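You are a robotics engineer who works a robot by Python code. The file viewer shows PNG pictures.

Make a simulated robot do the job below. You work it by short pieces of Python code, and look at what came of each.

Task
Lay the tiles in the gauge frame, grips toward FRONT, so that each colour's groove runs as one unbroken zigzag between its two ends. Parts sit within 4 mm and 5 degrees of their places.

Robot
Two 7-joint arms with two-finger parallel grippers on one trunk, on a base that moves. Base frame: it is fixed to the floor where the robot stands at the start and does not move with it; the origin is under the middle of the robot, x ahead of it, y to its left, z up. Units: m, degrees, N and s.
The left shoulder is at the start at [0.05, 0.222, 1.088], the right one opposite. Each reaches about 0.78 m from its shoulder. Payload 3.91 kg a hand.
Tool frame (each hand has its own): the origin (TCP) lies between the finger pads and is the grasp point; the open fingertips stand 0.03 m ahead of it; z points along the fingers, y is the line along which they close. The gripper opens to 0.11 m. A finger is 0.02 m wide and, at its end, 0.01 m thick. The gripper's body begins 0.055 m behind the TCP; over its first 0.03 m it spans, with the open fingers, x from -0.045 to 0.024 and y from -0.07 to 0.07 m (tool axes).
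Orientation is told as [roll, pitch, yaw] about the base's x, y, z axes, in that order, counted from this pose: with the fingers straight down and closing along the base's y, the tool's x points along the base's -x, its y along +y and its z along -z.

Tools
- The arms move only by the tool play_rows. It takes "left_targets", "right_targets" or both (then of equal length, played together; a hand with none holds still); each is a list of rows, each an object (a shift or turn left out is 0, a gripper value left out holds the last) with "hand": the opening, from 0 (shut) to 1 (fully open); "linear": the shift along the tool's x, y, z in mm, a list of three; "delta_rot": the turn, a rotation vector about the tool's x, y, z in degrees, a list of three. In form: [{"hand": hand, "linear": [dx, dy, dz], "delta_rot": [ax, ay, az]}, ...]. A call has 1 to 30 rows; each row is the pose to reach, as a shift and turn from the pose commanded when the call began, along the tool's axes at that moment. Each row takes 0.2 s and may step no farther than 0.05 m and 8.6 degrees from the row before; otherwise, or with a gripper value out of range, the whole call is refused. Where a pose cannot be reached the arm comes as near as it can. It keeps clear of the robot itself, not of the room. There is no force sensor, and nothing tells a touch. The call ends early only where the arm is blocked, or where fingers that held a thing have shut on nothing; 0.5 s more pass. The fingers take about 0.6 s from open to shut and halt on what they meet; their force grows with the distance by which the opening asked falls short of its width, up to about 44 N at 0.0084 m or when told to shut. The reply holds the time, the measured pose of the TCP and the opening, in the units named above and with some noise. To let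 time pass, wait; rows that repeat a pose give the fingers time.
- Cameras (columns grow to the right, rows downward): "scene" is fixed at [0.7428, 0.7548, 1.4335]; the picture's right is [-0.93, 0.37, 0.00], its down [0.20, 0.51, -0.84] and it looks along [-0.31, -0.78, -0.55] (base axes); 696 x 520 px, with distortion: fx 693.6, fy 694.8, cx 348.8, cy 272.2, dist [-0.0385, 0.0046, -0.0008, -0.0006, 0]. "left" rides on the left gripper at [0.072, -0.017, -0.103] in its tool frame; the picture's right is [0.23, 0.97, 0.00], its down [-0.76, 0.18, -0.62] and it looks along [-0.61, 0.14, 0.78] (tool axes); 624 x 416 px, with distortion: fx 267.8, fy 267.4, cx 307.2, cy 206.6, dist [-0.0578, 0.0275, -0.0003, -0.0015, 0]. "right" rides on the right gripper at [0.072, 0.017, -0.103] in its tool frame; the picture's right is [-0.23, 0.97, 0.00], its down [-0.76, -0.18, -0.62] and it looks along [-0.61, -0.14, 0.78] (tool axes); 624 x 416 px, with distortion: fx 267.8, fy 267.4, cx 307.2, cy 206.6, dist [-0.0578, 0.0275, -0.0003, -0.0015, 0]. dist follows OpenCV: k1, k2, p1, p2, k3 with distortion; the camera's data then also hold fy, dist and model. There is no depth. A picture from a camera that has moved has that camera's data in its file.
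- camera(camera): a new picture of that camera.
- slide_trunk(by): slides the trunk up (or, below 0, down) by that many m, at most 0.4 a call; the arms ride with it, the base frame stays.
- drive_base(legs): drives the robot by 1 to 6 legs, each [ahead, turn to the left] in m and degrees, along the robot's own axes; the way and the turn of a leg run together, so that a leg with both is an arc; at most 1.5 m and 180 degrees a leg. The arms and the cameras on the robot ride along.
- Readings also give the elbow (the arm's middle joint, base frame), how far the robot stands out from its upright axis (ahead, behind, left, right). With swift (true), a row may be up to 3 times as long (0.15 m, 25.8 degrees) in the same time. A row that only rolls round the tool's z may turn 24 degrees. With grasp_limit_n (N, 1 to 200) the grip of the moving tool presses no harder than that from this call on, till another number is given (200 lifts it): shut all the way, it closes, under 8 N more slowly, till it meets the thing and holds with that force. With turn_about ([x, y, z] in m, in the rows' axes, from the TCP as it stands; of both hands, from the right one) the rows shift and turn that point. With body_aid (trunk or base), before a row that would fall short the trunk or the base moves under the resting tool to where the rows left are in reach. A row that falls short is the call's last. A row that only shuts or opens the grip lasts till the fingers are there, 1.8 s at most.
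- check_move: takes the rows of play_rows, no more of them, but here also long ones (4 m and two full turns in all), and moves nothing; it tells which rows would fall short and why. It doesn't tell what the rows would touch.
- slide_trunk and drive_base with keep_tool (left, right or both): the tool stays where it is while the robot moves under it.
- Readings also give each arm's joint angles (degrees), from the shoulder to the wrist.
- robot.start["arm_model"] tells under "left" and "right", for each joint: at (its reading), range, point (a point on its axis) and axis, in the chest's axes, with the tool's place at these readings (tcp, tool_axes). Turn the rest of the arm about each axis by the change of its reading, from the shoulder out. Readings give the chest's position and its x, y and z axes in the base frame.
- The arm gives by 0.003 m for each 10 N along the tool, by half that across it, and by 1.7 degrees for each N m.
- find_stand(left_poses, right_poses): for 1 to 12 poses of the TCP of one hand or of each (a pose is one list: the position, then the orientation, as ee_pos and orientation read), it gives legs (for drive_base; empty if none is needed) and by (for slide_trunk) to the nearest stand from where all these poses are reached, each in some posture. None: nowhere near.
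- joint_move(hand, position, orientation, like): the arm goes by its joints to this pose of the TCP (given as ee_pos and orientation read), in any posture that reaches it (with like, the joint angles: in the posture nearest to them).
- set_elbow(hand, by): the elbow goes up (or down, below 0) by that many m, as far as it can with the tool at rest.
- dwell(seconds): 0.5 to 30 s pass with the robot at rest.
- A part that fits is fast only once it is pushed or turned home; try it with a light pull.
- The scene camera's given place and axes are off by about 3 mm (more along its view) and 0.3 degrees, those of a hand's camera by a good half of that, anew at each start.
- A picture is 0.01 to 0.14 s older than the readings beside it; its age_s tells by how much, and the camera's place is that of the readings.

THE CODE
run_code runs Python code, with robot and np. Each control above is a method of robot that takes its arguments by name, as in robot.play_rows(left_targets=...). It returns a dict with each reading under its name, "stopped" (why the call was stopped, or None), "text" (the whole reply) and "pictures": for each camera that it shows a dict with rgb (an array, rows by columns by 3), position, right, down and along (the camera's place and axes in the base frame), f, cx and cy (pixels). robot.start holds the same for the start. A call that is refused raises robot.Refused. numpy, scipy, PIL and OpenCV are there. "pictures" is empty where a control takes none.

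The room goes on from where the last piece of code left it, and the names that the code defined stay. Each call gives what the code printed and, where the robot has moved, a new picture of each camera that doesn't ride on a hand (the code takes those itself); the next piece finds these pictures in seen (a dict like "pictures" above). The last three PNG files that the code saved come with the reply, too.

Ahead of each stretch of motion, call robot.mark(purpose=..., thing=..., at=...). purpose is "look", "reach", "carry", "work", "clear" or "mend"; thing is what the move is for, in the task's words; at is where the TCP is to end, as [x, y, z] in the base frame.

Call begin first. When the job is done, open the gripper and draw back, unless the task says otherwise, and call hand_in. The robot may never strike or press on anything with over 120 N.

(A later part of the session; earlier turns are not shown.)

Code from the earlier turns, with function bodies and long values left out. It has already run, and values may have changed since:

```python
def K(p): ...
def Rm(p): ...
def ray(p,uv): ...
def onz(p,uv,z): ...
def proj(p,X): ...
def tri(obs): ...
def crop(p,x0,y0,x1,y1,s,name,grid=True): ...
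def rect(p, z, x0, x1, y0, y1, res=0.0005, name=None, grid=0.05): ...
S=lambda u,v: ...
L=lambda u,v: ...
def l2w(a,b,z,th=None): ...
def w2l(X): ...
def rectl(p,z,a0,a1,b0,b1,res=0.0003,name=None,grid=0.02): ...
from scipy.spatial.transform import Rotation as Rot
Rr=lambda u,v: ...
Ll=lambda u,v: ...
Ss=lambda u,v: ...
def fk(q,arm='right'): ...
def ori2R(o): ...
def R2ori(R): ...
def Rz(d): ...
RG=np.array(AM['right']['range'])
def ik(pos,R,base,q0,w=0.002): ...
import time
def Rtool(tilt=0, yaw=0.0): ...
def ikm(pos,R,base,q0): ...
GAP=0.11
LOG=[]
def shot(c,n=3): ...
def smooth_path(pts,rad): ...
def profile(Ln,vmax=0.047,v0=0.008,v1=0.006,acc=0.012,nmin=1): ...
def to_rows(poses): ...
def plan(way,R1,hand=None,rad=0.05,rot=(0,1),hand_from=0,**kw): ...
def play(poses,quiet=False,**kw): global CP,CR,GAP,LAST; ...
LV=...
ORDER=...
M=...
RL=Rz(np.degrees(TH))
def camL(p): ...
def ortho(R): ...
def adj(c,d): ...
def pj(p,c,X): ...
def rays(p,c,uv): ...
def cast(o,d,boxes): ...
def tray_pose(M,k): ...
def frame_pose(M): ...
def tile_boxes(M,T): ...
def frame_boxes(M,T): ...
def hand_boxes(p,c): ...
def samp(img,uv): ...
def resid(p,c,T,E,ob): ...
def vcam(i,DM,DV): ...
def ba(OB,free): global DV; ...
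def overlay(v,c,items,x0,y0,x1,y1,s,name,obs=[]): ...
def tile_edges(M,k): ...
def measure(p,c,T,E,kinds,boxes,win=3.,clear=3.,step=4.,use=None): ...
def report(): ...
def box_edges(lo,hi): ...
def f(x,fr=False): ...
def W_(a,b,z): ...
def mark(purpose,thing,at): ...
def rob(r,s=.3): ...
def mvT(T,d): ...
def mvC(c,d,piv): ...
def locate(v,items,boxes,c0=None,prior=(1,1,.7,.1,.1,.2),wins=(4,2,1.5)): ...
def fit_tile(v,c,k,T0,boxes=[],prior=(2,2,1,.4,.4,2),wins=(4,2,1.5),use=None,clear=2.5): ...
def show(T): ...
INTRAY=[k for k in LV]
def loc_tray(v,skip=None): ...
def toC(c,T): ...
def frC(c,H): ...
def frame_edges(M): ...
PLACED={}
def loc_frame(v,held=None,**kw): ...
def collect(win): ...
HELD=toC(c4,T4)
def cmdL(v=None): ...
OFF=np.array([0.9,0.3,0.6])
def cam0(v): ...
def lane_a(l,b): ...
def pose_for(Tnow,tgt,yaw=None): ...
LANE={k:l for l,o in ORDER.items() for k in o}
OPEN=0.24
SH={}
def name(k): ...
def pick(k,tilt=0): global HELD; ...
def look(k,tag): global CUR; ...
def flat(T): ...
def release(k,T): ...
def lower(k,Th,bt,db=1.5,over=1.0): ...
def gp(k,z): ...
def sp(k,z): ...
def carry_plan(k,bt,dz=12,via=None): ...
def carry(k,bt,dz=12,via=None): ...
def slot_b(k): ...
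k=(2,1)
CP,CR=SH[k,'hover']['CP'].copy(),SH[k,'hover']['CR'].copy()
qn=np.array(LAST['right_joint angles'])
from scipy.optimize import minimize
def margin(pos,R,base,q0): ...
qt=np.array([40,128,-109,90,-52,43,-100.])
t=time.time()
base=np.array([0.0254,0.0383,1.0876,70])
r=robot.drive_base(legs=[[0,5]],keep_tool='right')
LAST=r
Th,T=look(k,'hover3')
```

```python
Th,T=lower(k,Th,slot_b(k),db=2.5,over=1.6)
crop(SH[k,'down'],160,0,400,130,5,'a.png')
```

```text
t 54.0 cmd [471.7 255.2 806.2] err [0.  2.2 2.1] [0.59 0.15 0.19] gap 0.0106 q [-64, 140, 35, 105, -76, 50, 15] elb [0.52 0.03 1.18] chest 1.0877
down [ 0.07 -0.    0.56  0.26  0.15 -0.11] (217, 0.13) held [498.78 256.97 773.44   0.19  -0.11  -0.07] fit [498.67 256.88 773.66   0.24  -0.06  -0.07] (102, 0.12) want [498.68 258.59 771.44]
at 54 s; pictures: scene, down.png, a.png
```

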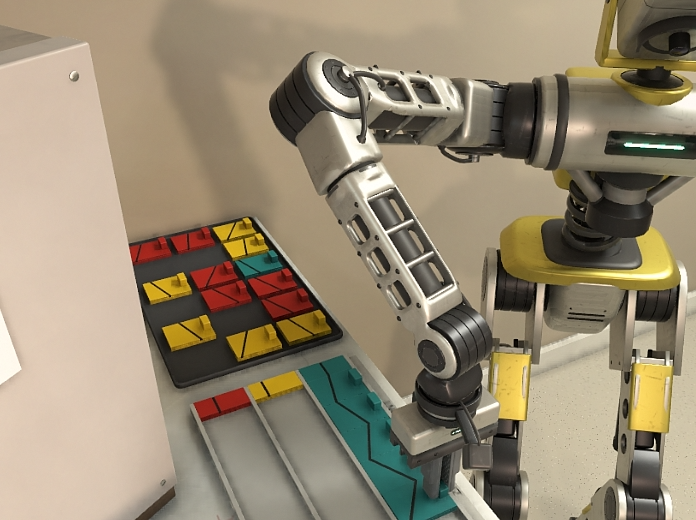

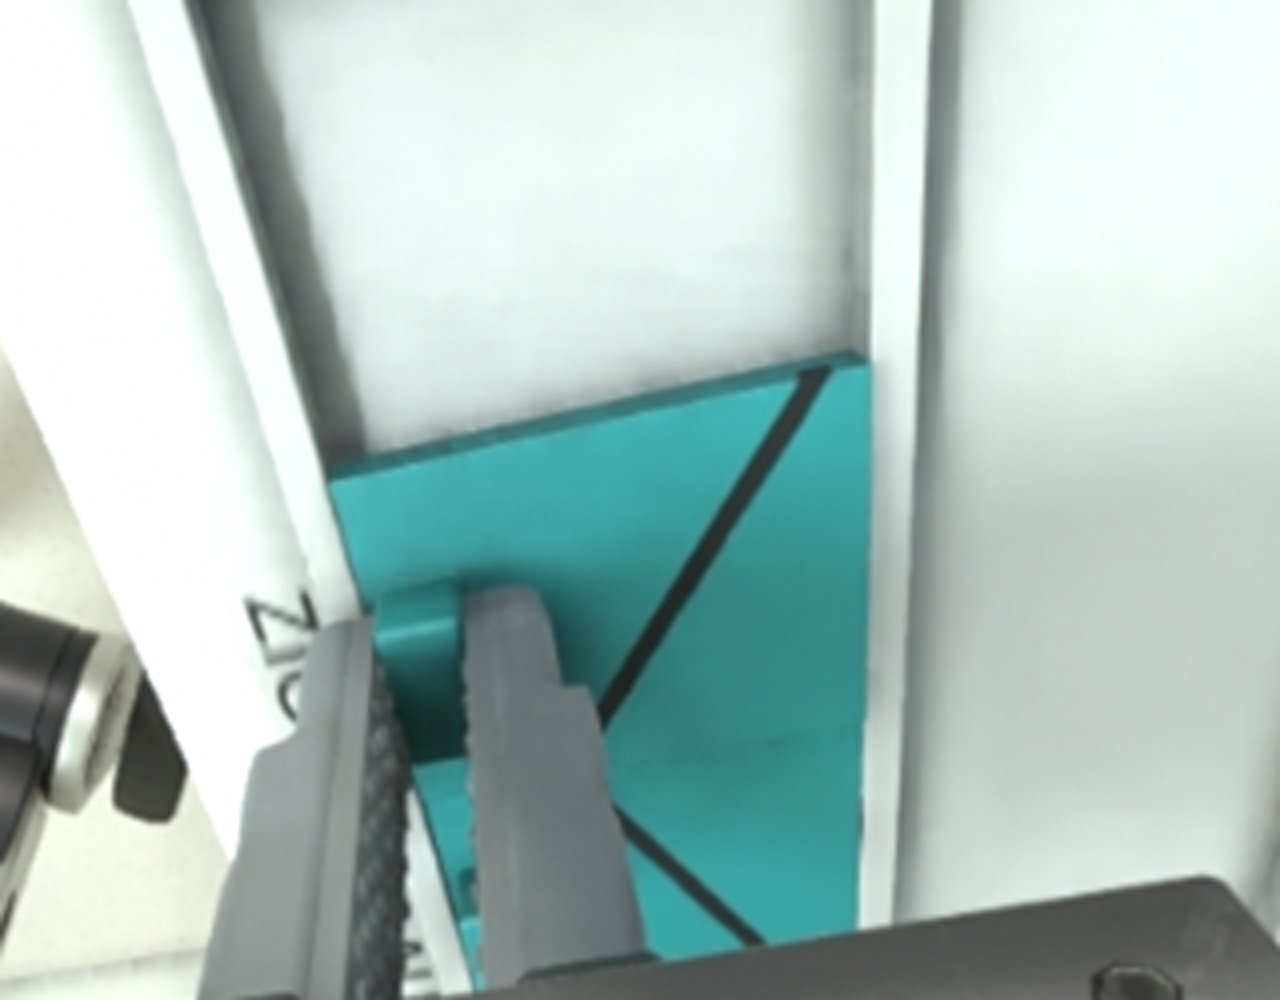

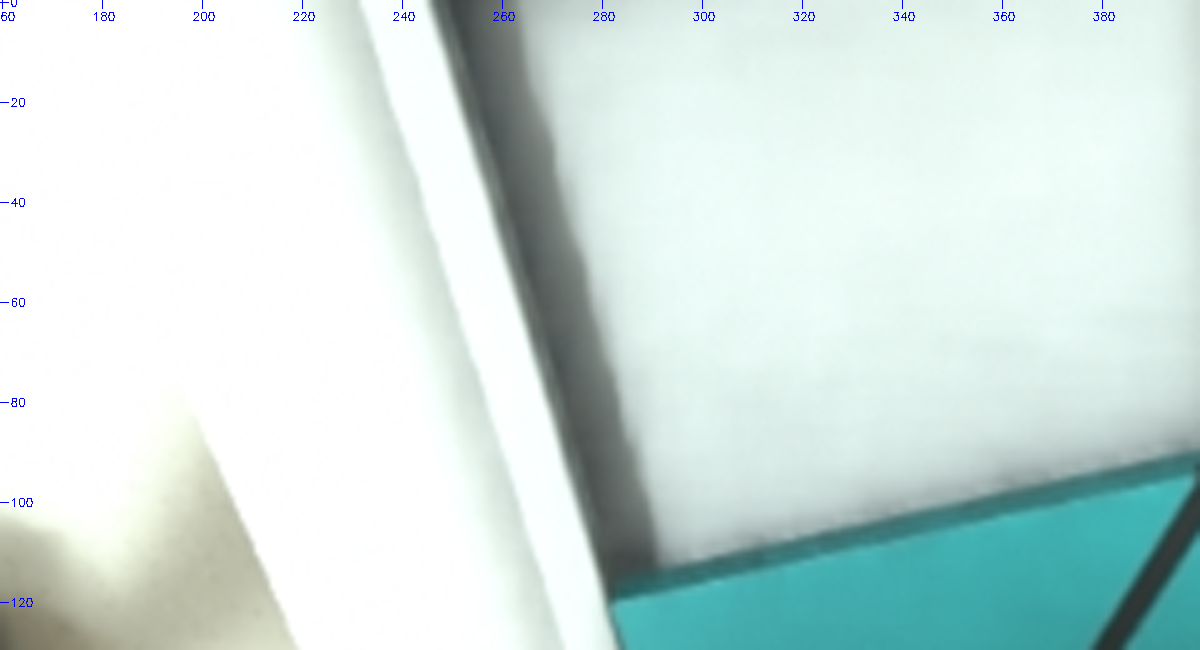

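```python
def chk(ps):
    t=robot.check_move(right_targets=to_rows(ps))['text'];assert t.startswith('every row'),t
def pick_plan(k,tilt=0,zt=842,db=0,dz=0):
    T0=tray_pose(M,k);R=Rtool(tilt);Rl=RL.T@R
    tip=T0[0]+[M['ka'],db,dz+2.9+10*np.sin(np.radians(tilt))*.6]
    g=tip-Rl[:,2]*31.2-OFF+[max(0,k[1]-3)*.7,(3-k[1])*.55,0];p,_=cmdL()
    return plan([W_(p[0],p[1],zt),W_(g[0],g[1],zt),W_(*g)],R,rad=[(0.028,0.05),(0.05,0.026)],rot=(0.1,0.7),v0=0.012,v1=0.008)
def pick(k,tilt=0,**kw):
    ps=pick_plan(k,tilt,**kw);chk(ps)
    mark('reach',name(k),ps[-1][0])
    play(ps+[(ps[-1][0],ps[-1][1],0.0)])
    picked(k)
def picked(k):
    global HELD
    assert 0.009<GAP<0.0125,GAP
    v=shot('right',4);SH[k,'pick']=v;T0=tray_pose(M,k)
    near=[j for j in INTRAY if j!=k and abs(j[0]-k[0])<=1 and abs(j[1]-k[1])<=1]
    c,d,ob,st=loc_tray(v,k if near else None)
    T,o,st2=fit_tile(v,c,k,T0);print('picked',d.round(2),st,show(T)-show(T0),st2)
    HELD=toC(c,T);INTRAY.remove(k);v['tiles']=list(INTRAY);v['boxes']=tile_boxes(M,T)
    assert st2[0]>80 and st2[1]<.25
def carry(k,bt,dz=12,via=None):
    ps=carry_plan(k,bt,dz,via)
    chk(ps+[(ps[-1][0]-[0,0,0.022],ps[-1][1],None)])
    mark('carry',name(k),ps[-1][0]-[0,0,(dz-.5)/1000])
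    play(ps)
    return look(k,'hover')
release(k,Th);crop(SH[k,'rel'],200,0,520,250,3,'rel.png',False)
k=(0,1);pick(k)
Th,T=carry(k,slot_b(k)+2.0)
```

```text
Traceback (most recent call last):
  File "code39", line 29, in <module>
    release(k,Th);crop(SH[k,'rel'],200,0,520,250,3,'rel.png',False)
    ~~~~~~~^^^^^^
  File "code28", line 10, in release
    print('released',d.round(2),st,show(T2),st2)
                                   ~~~~^^^^
  File "code22", line 24, in show
    def show(T): return np.round(np.r_[T[0],Rot.from_matrix(T[1]).as_rotvec(degrees=True)],2)
                                       ~^^^
TypeError: 'NoneType' object is not subscriptable
at 55 s; pictures: scene
```

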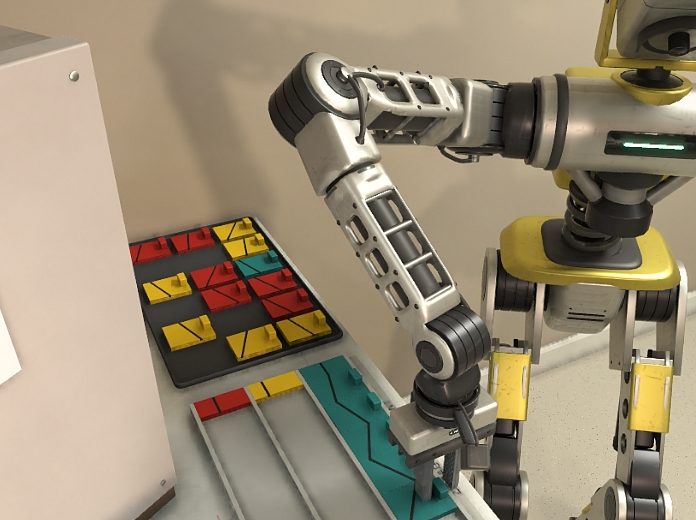

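```python
PLACED[k]=flat(Th)
v=SH[k,'rel'];crop(v,200,0,520,250,4,'rel.png',False)
c,d,ob,st=loc_frame(v)
T2,o,st2=fit_tile(v,c,k,flat(Th),prior=(1,4,.01,.01,.01,1),wins=(6,2,1.5),use=[0])
print(d,st,show(T2),st2,LOG[-1][2]-CP)
```

```text
[ 0.28    0.0028 -1.5303  0.0801  0.3092 -0.0328] (224, 0.12) [498.53 259.94 771.74   0.    -0.    -0.15] (21, 0.07) [-0.0003 -0.0007 -0.0004]
at 55 s; pictures: rel.png
```

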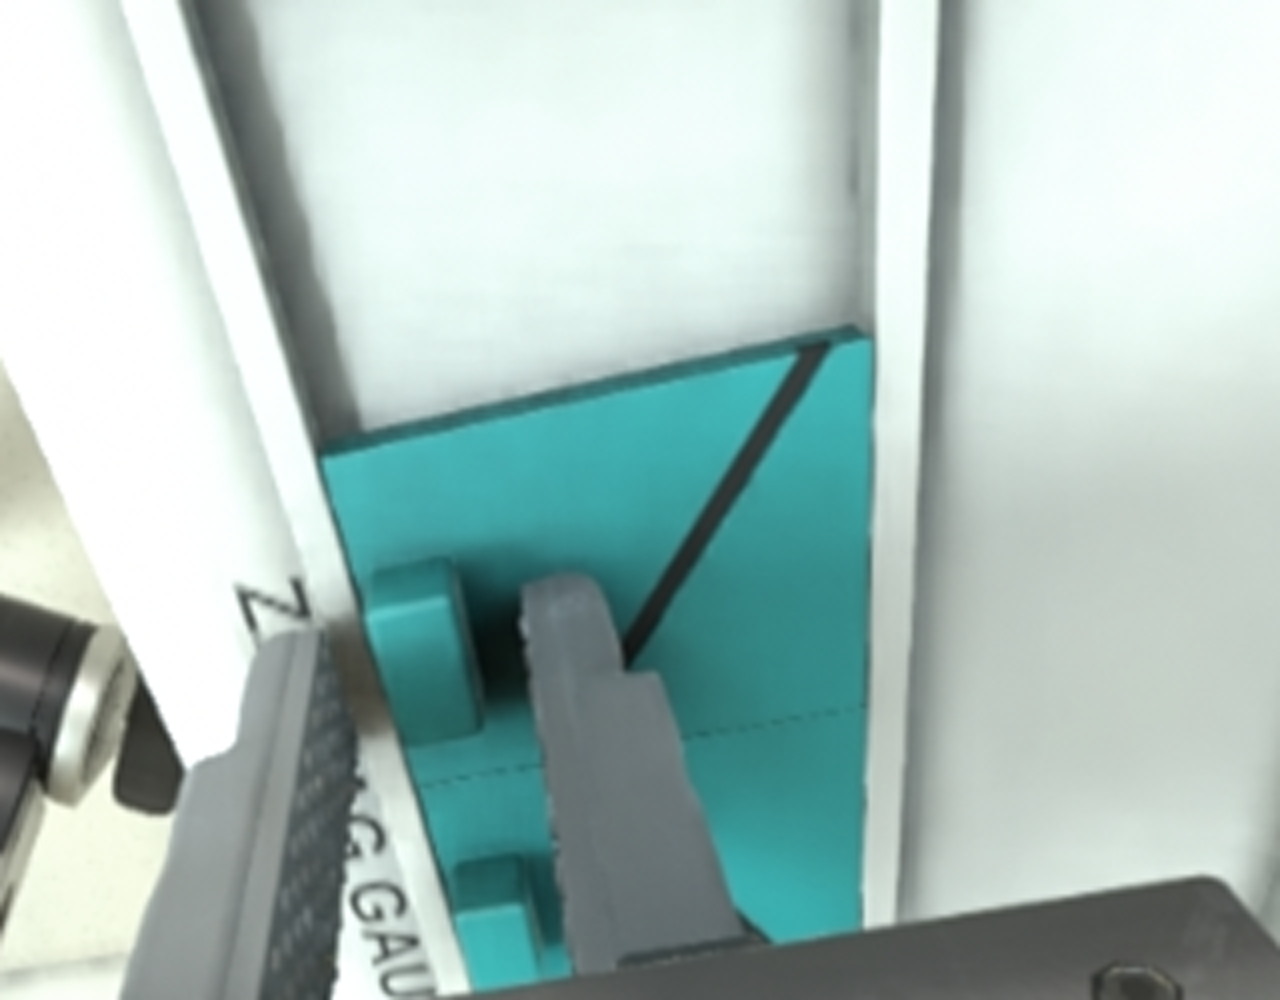

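```python
PLACED[k]=(np.array([498.6,259.2,M['fz']+.3]),Rz(-.1))
CP=CP+RL@np.array([-.3,-.7,-.8])/1000;CR=RL@Rot.from_rotvec(np.radians([.05,.2,-.05])).as_matrix()@RL.T@CR
def release(k,T):
    mark('clear',name(k),CP)
    play([(CP.copy(),CR.copy(),OPEN)],quiet=True)
    v=shot('right',4);SH[k,'rel']=v;T=flat(T);PLACED[k]=T;crop(v,200,0,520,250,3,'rel.png',False)
    c,d,ob,st=loc_frame(v)
    T2,o,st2=fit_tile(v,c,k,T,prior=(.3,4,.01,.01,.01,.2),wins=(6,2),use=[0])
    if T2 is not None: T2,o,st2=fit_tile(v,c,k,T2,prior=(1,2,.01,.01,.01,1),wins=(2,1.5),use=[0,3])
    if T2 is not None: PLACED[k]=T2;print('released',d.round(2),st,show(T2),st2)
k=(0,1);pick(k)
Th,T=carry(k,slot_b(k)+2.0)
```

```text
t 58.4 cmd [ 458.3 -105.7  803.3] err [ 1.9 -0.  -0. ] [0.19 0.12 0.1 ] gap 0.0108 q [16, 130, -79, 138, -103, 25, -12] elb [ 0.42 -0.22  1.26] chest 1.0877
picked [ 0.74 -0.75 -1.06  0.07  0.15  0.03] (192, 0.19) [ 0.99 -0.08  0.05 -0.15  0.08 -0.02] (119, 0.09)
t 60.5 cmd [548.   45.5 815.8] err [ 1.6  1.5 -1.3] [0.19 0.12 0.03] gap 0.0108 q [-8, 110, -24, 119, -86, 52, -10] elb [ 0.49 -0.18  1.18] chest 1.0882
hover [ 0.51  0.71 -0.77  0.08  0.19 -0.05] (247, 0.16) held [575.7   46.07 782.59  -0.15   0.12  -0.1 ] fit [575.68  46.01 782.34  -0.11   0.23  -0.07] (99, 0.13) want [575.48  43.39 771.44]
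at 61 s; pictures: scene, hover.png
```

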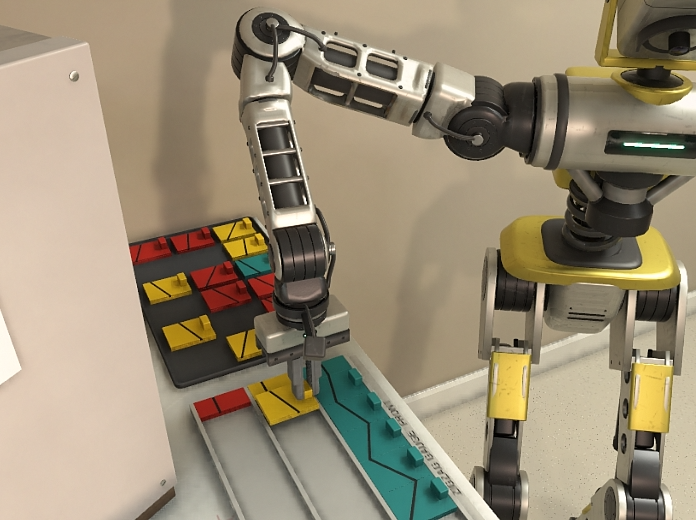

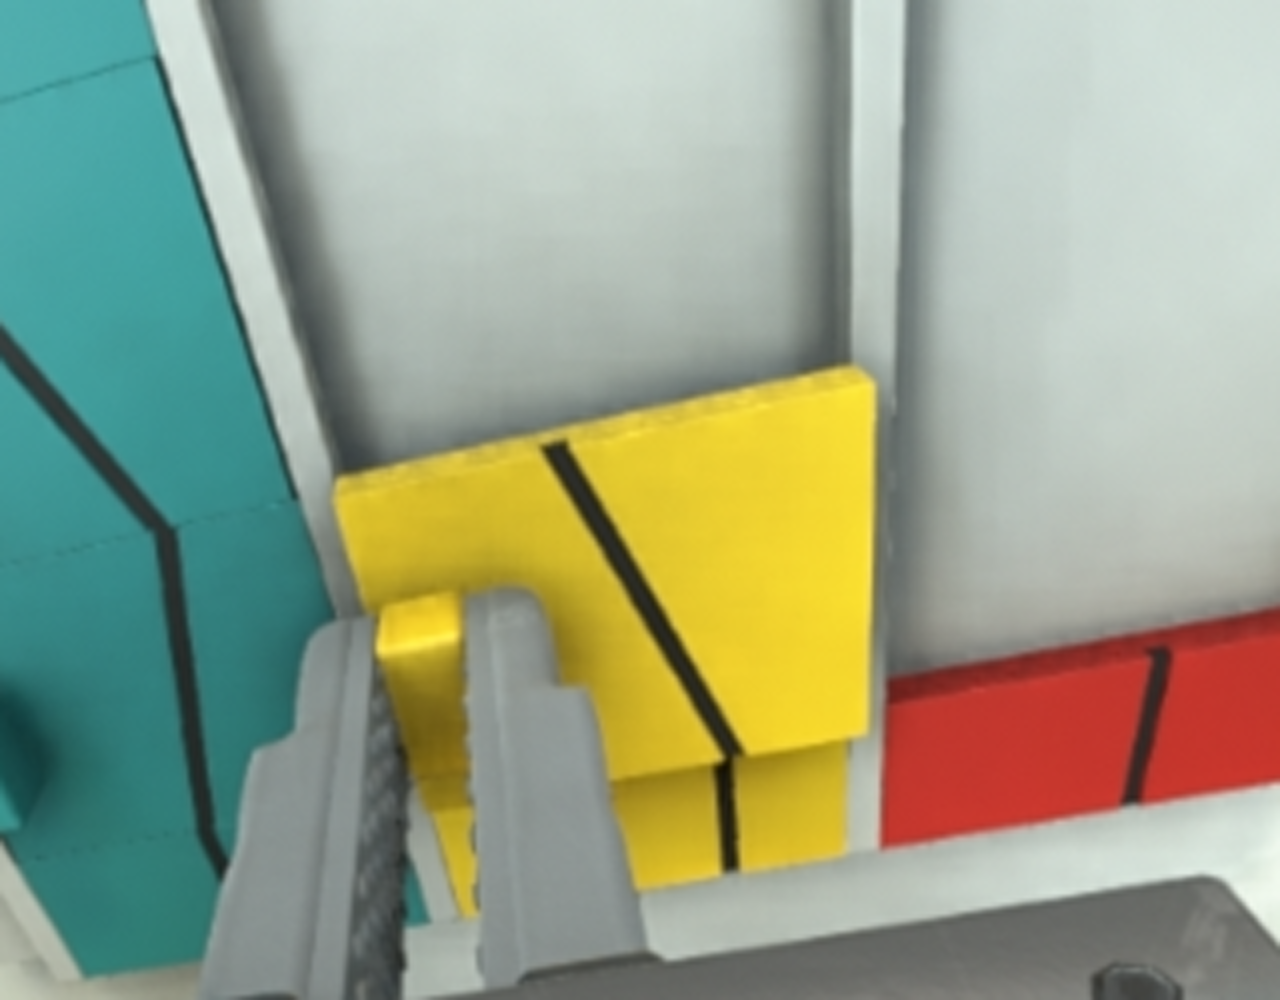

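```python
v=SH[k,'hover'];c=v['c']
def onzl(v,c,uv,z):
    d=rays(v,c,np.array(uv,float));return c[0]+d*((z-c[0][2])/d[:,2])[:,None]
print(onzl(v,c,np.array([[100,848],[100,540],[80,78]])/4-.5+[200,0],M['fz']+.3))
CP=CP+RL@np.array([.2,0,-.4])/1000;CR=RL@Rot.from_rotvec(np.radians([.05,.17,0])).as_matrix()@RL.T@CR
WP=54.0
Th,T=lower(k,Th,slot_b(k),db=1.5,over=0.8)
assert Th[0][2]<M['fz']+2.2
release(k,Th)
k=(0,5);pick(k)
Th,T=carry(k,slot_b(k)+2.0)
```

```text
[[479.9797  16.3935 771.7394]
 [503.8097  70.8554 771.7394]
 [524.2707 124.1198 771.7394]]
t 61.6 cmd [548.   42.1 804.3] err [1.9 1.8 1.5] [ 0.35 -0.04  0.07] gap 0.0108 q [-9, 109, -25, 118, -88, 51, -9] elb [ 0.5  -0.18  1.17] chest 1.0883
down [ 0.34  1.33  0.54  0.26  0.06 -0.09] (250, 0.15) held [575.41  43.32 772.43   0.09   0.16  -0.09] fit [575.39  43.1  771.9    0.12   0.39  -0.11] (100, 0.14) want [575.48  43.49 771.44]
released [ 0.67 -0.23 -0.05  0.23  0.05 -0.17] (259, 0.17) [575.46  43.32 771.74   0.    -0.    -0.01] (50, 0.11)
t 65.9 cmd [ 459.4 -374.   803.3] err [ 0.6  0.9 -0.4] [ 0.12 -0.19  0.3 ] gap 0.0109 q [46, 140, -124, 101, -41, 31, -115] elb [ 0.32 -0.29  1.23] chest 1.0878
picked [-0.71 -0.14 -1.3  -0.12 -0.09 -0.02] (230, 0.11) [ 0.8  -0.08  0.23 -0.09 -0.03  0.04] (111, 0.08)
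t 69.5 cmd [548.2  98.  815.4] err [1.2 1.4 0.1] [ 0.21 -0.08  0.34] gap 0.0109 q [-37, 140, -13, 115, -55, 27, -19] elb [ 0.49 -0.03  1.26] chest 1.0881
hover [ 0.51 -0.   -0.71 -0.08 -0.17  0.04] (202, 0.21) held [575.74  99.51 782.8   -0.05  -0.11  -0.01] fit [575.72  99.52 782.77  -0.05  -0.04  -0.06] (94, 0.12) want [575.52  97.49 771.44]
at 70 s; pictures: scene, down.png, rel.png, hover.png
```

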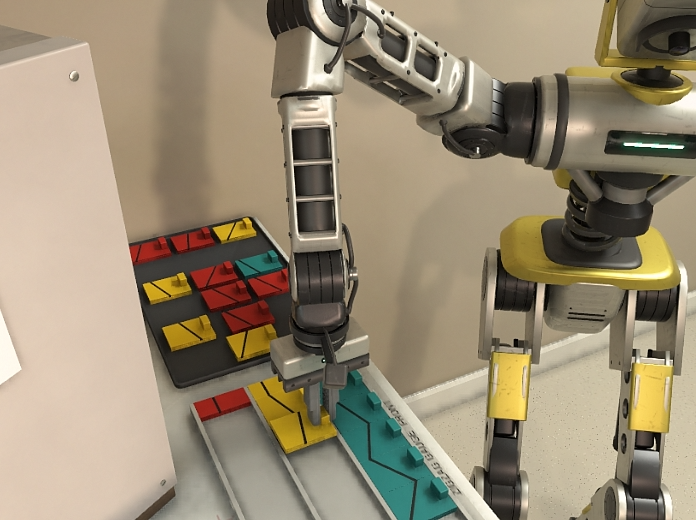

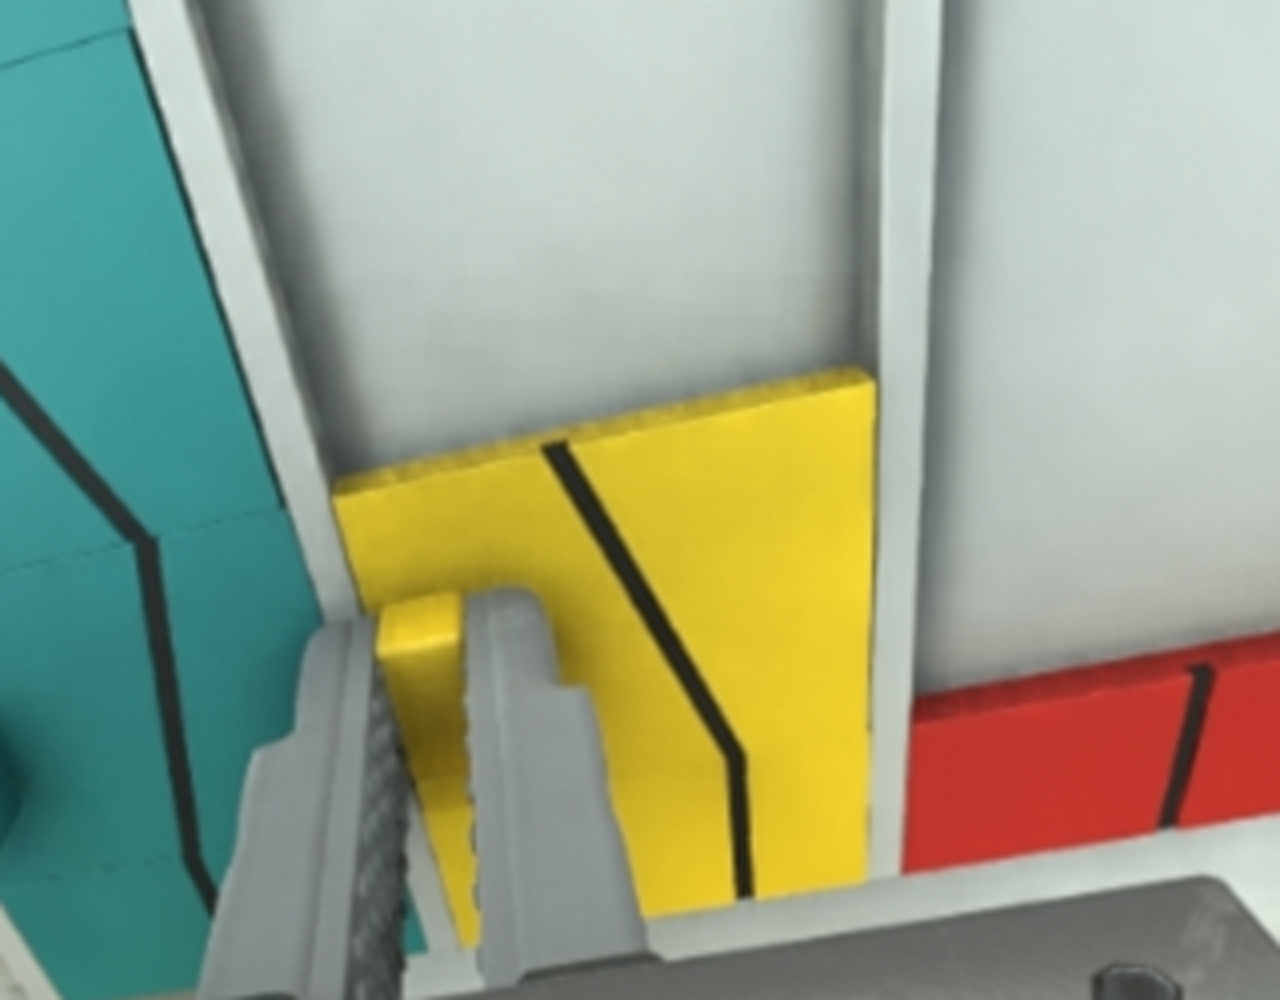

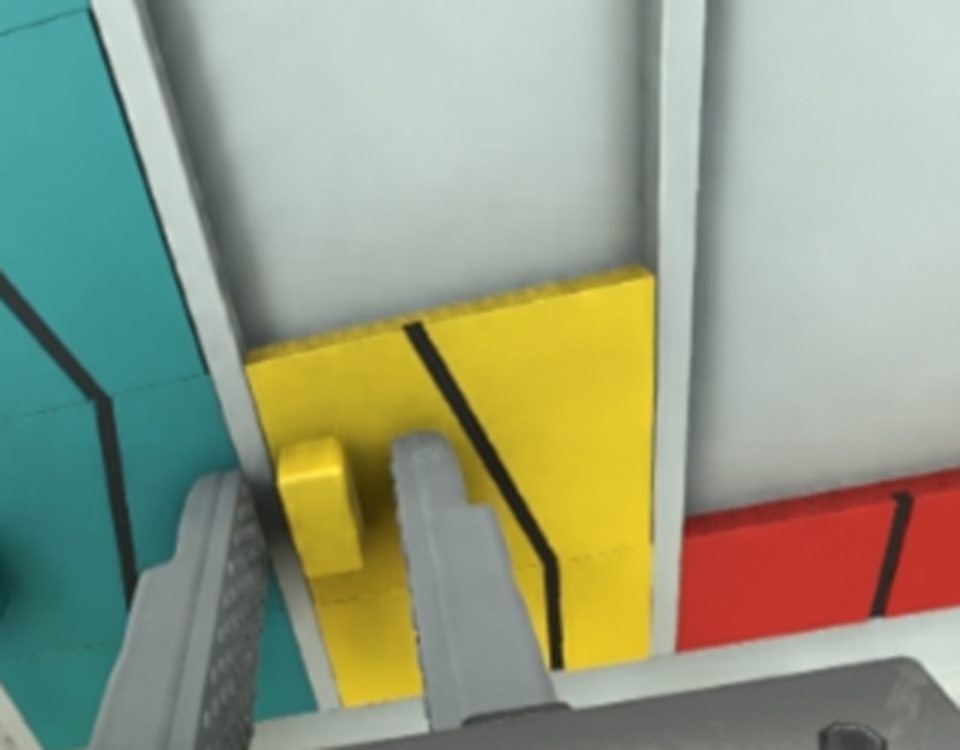

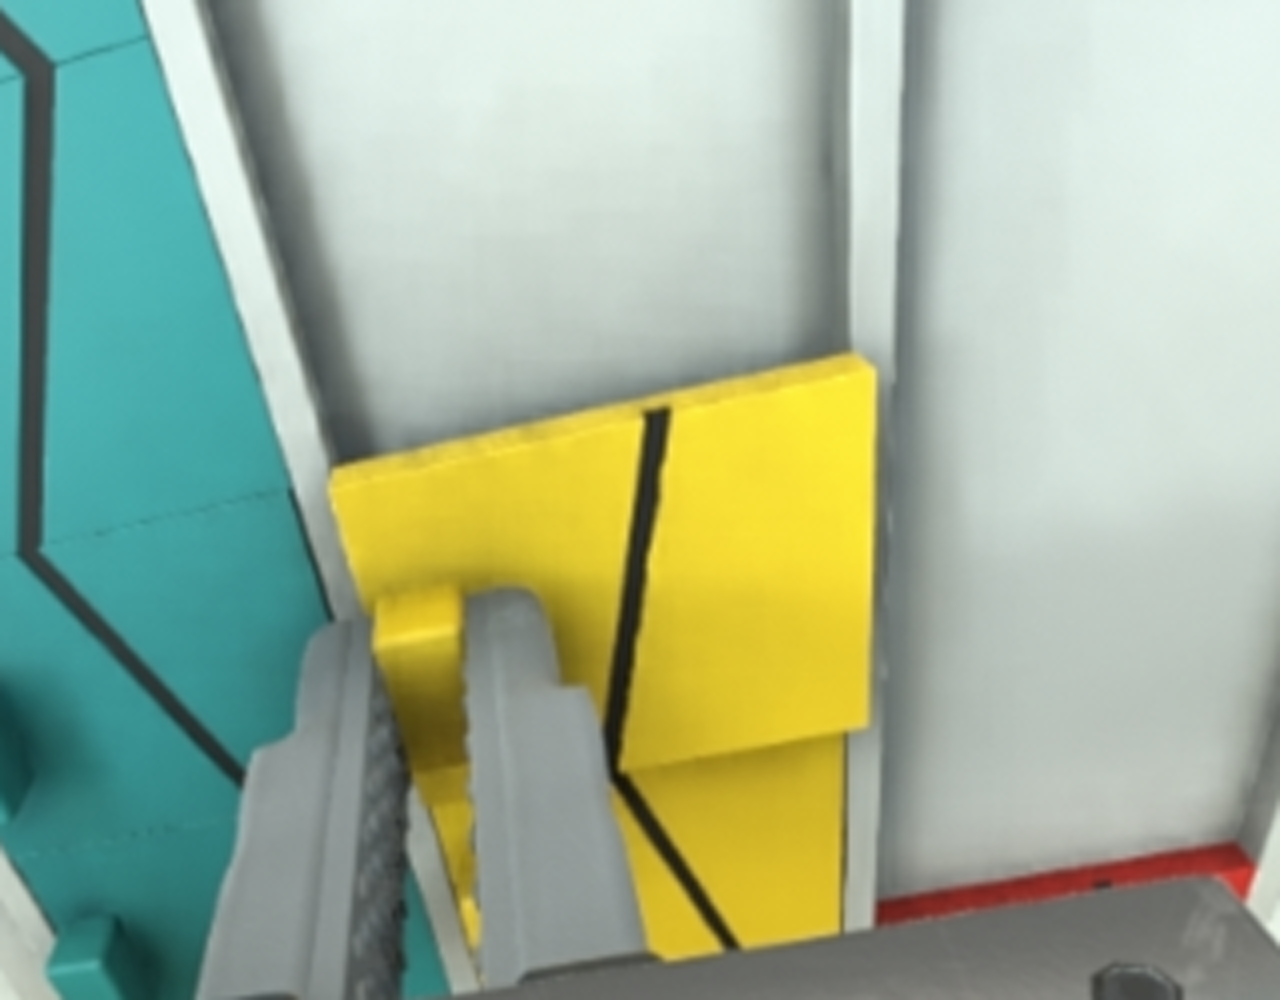

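```python
from scipy.ndimage import gaussian_filter1d
def joints(v,c,lane,skip=None):
    out=[];n=sum(1 for j in ORDER[lane] if j in PLACED)
    B=hand_boxes(v,c)+v.get('boxes',[])+[b for T in PLACED.values() for b in tile_boxes(M,T)]
    for j in range(n):
        b0=M['fb']+WP*j;bs=b0+np.arange(-5,5.01,.1);aa=lane_a(lane,b0)+np.arange(-32,32.1,.5)
        X=np.stack(np.broadcast_arrays(aa[:,None],bs[None],M['fz']+.35),-1);uv=pj(v,c,X.reshape(-1,3)).reshape(X.shape[:2]+(2,))
        ok=((uv[...,0]>2)&(uv[...,0]<621)&(uv[...,1]>2)&(uv[...,1]<413)).all(1)&((X[:,0]-c[0])@c[1][2]>30)
        for col in(0,50,100): ok&=cast(c[0],X[:,col]-c[0],B)[0]>.995
        g=M['g0']-M['gs']*LV[ORDER[lane][5-j]][1];ok&=abs(aa-lane_a(lane,b0)-g)>6.5
        if ok.sum()<24: continue
        y=samp(v['sp'],uv[ok]).mean((0,2));y=gaussian_filter1d(y,3)-gaussian_filter1d(y,10,mode='nearest');m=y[15:-15].argmin()+15
        if y[m]<-.4: out.append((j,round(float(bs[m]-b0),2),round(float(y[m]),1)))
    return out
for kk in[(0,1),(0,5)]:
    v=SH[kk,'hover'];print(joints(v,v['c'],0))
def fixb(k,Th,lane,tag='hover'):
    v=SH[k,tag];J=joints(v,v['c'],lane);print('joints',J)
    if not J: return Th
    return Th[0]-[0,np.median([j[1] for j in J]),0],Th[1]
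Th=fixb(k,Th,0)
Th,T=lower(k,Th,slot_b(k),db=1.5,over=0.7)
assert Th[0][2]<M['fz']+2.2
release(k,Th)
k=(2,2);pick(k)
Th,T=carry(k,slot_b(k)+1.5);Th=fixb(k,Th,0)
```

```text
[(0, 0.3, -0.9), (1, -0.0, -1.7), (2, -0.3, -8.6)]
[(2, -0.4, -2.9), (3, -0.7, -11.1)]
joints [(2, -0.4, -2.9), (3, -0.7, -11.1)]
t 70.6 cmd [548.   94.8 804.2] err [-0.   0.5 -0.1] [ 0.22 -0.18  0.37] gap 0.0109 q [-37, 135, -11, 115, -63, 29, -13] elb [ 0.5  -0.05  1.24] chest 1.0876
down [ 0.56 -0.01  0.29 -0.01 -0.22  0.14] (210, 0.19) held [575.57  96.28 772.57   0.02  -0.17   0.06] fit [575.59  96.1  772.2   -0.02   0.04  -0.  ] (93, 0.16) want [575.52  97.49 771.44]
released [-0.06 -0.   -0.14 -0.   -0.18  0.09] (209, 0.19) [575.5   97.88 771.74   0.     0.     0.06] (55, 0.07)
t 74.3 cmd [ 622.4 -173.   803.3] err [ 1.1 -0.8  0.4] [ 0.21 -0.08  0.2 ] gap 0.0109 q [18, 120, -76, 98, -53, 37, -70] elb [ 0.44 -0.22  1.21] chest 1.0877
picked [-0.16 -0.91 -0.83  0.02 -0.05  0.03] (145, 0.09) [ 0.    0.17  0.32 -0.08  0.01  0.  ] (111, 0.1)
t 77.2 cmd [548.2 152.2 815.8] err [1.6 0.8 0.2] [ 0.21 -0.08  0.14] gap 0.0109 q [-44, 133, 6, 108, -66, 40, -7] elb [ 0.51 -0.04  1.22] chest 1.0876
hover [ 0.85 -0.    0.19  0.03 -0.1  -0.06] (187, 0.18) held [576.12 152.95 783.67  -0.08  -0.04  -0.1 ] fit [576.17 152.78 783.53  -0.01   0.06  -0.03] (91, 0.11) want [575.57 151.49 771.44]
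joints [(3, -2.0, -3.1), (4, -2.2, -17.8)]
at 77 s; pictures: scene, down.png, rel.png, hover.png
```

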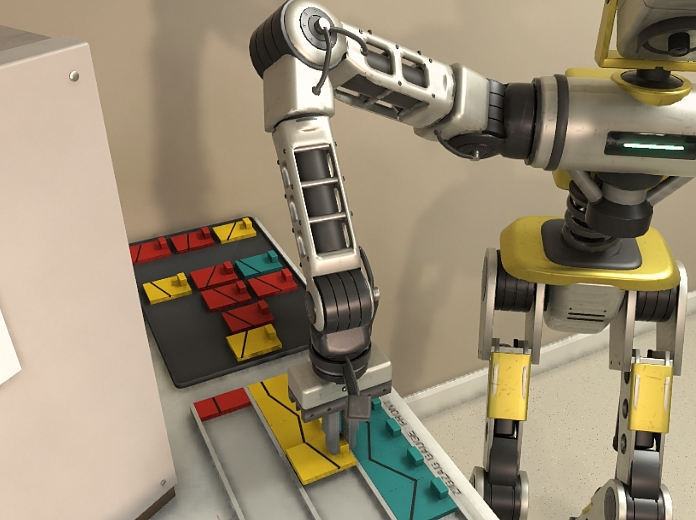

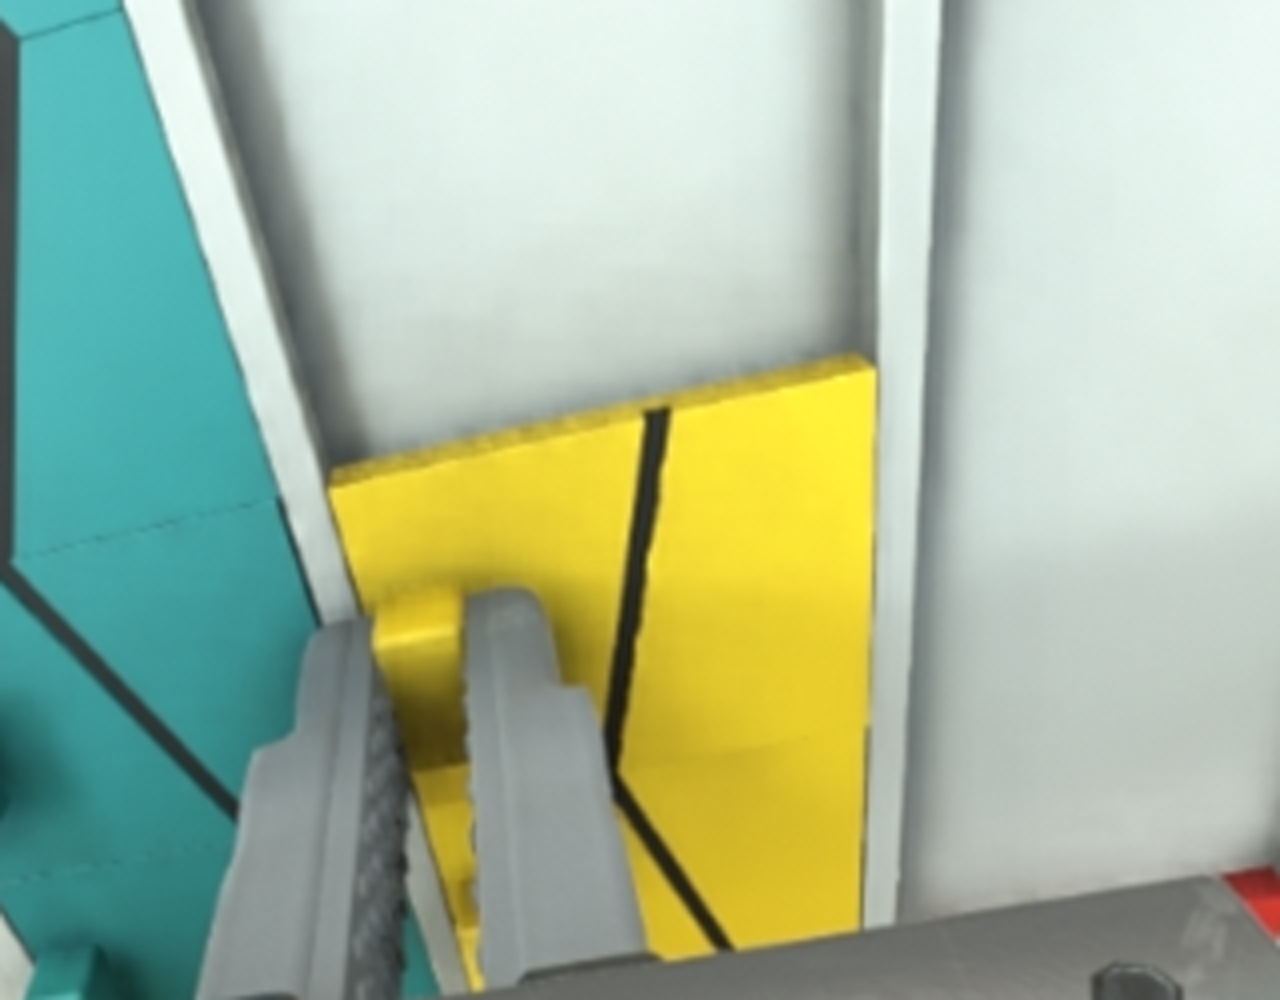

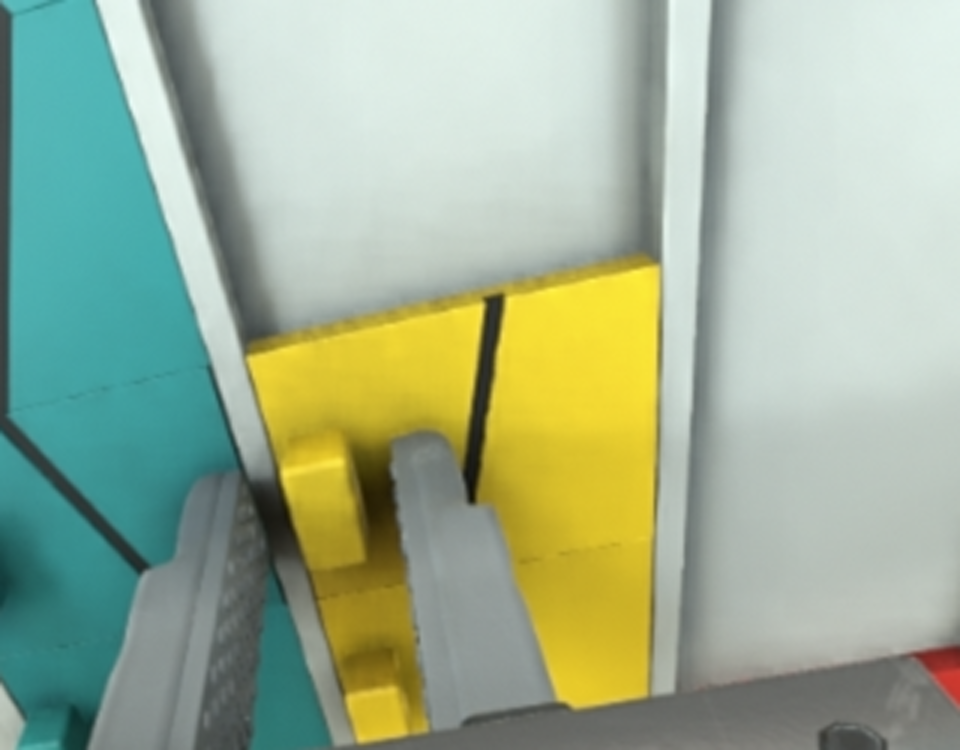

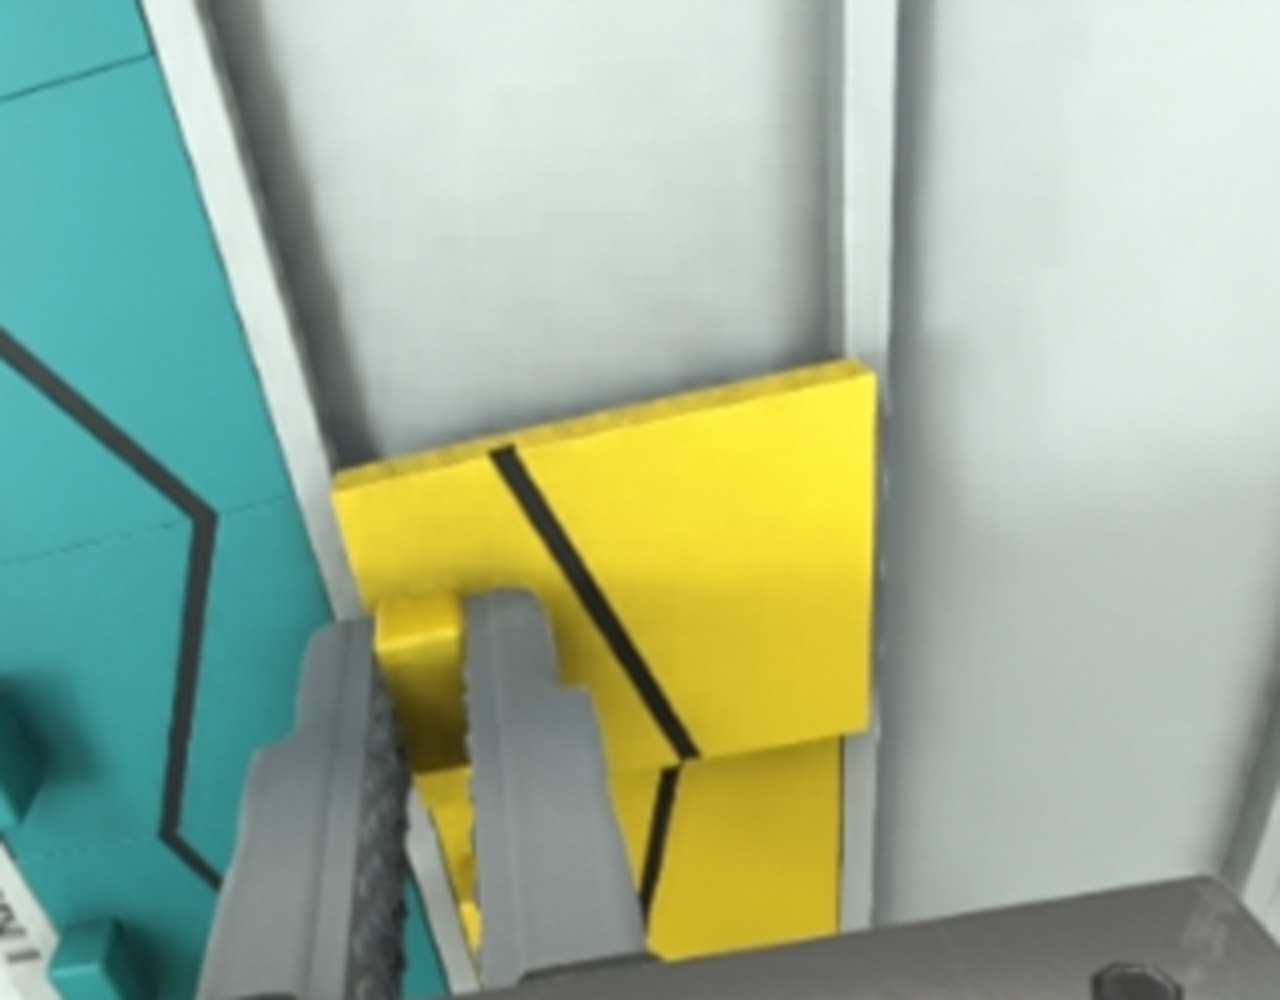

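```python
WP=53.8
def setin(k,Th,over=0.7):
    db=max(1.5,Th[0][1]-slot_b(k));assert db<5
    Th,T=lower(k,Th,slot_b(k),db=db,over=over)
    if LANE[k]>0: Th=fixb(k,Th,LANE[k]-1,'down');print('b off',round(Th[0][1]-slot_b(k),2))
    assert Th[0][2]<M['fz']+2.2 and abs(Th[0][1]-slot_b(k))<1.2
    release(k,Th);PLACED[k]=(np.array([PLACED[k][0][0],slot_b(k),M['fz']+.3]),PLACED[k][1])
Th=fixb(k,CUR,0);setin(k,Th)
k=(0,6);pick(k,tilt=12)
crop(SH[k,'pick'],0,0,624,416,2,'pick.png',False)
```

```text
joints [(3, -1.4, -3.1), (4, -1.4, -17.5)]
t 78.3 cmd [547.7 148.1 803.7] err [0.7 3.2 1.4] [ 0.62 -0.25  0.08] gap 0.0109 q [-46, 133, 5, 109, -68, 38, -6] elb [ 0.51 -0.04  1.21] chest 1.0876
down [ 0.55 -0.01  0.81  0.21 -0.18 -0.08] (206, 0.22) held [575.26 148.87 772.21   0.11  -0.12  -0.07] fit [575.32 148.65 771.9    0.16   0.03  -0.02] (89, 0.15) want [575.57 150.99 771.44]
joints [(2, -1.2, -0.4), (3, -1.9, -3.7), (4, -1.9, -23.2)]
b off -0.22
released [ 0.84  0.   -0.68 -0.07 -0.01 -0.06] (209, 0.21) [575.28 150.68 771.74   0.     0.     0.05] (48, 0.09)
t 83.1 cmd [ 460.  -434.6  803.9] err [ 2.5  0.7 -0.7] [ 0.02 -0.29 -0.04] gap 0.0108 q [46, 138, -127, 95, -57, 27, -102] elb [ 0.33 -0.3   1.23] chest 1.0881
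picked [ 0.04  0.62 -0.99  0.03 -0.09 -0.17] (160, 0.12) [ 2.22 -0.74  0.42 -0.03 -0.15 -0.13] (110, 0.15)
at 83 s; pictures: scene, down.png, rel.png, pick.png
```

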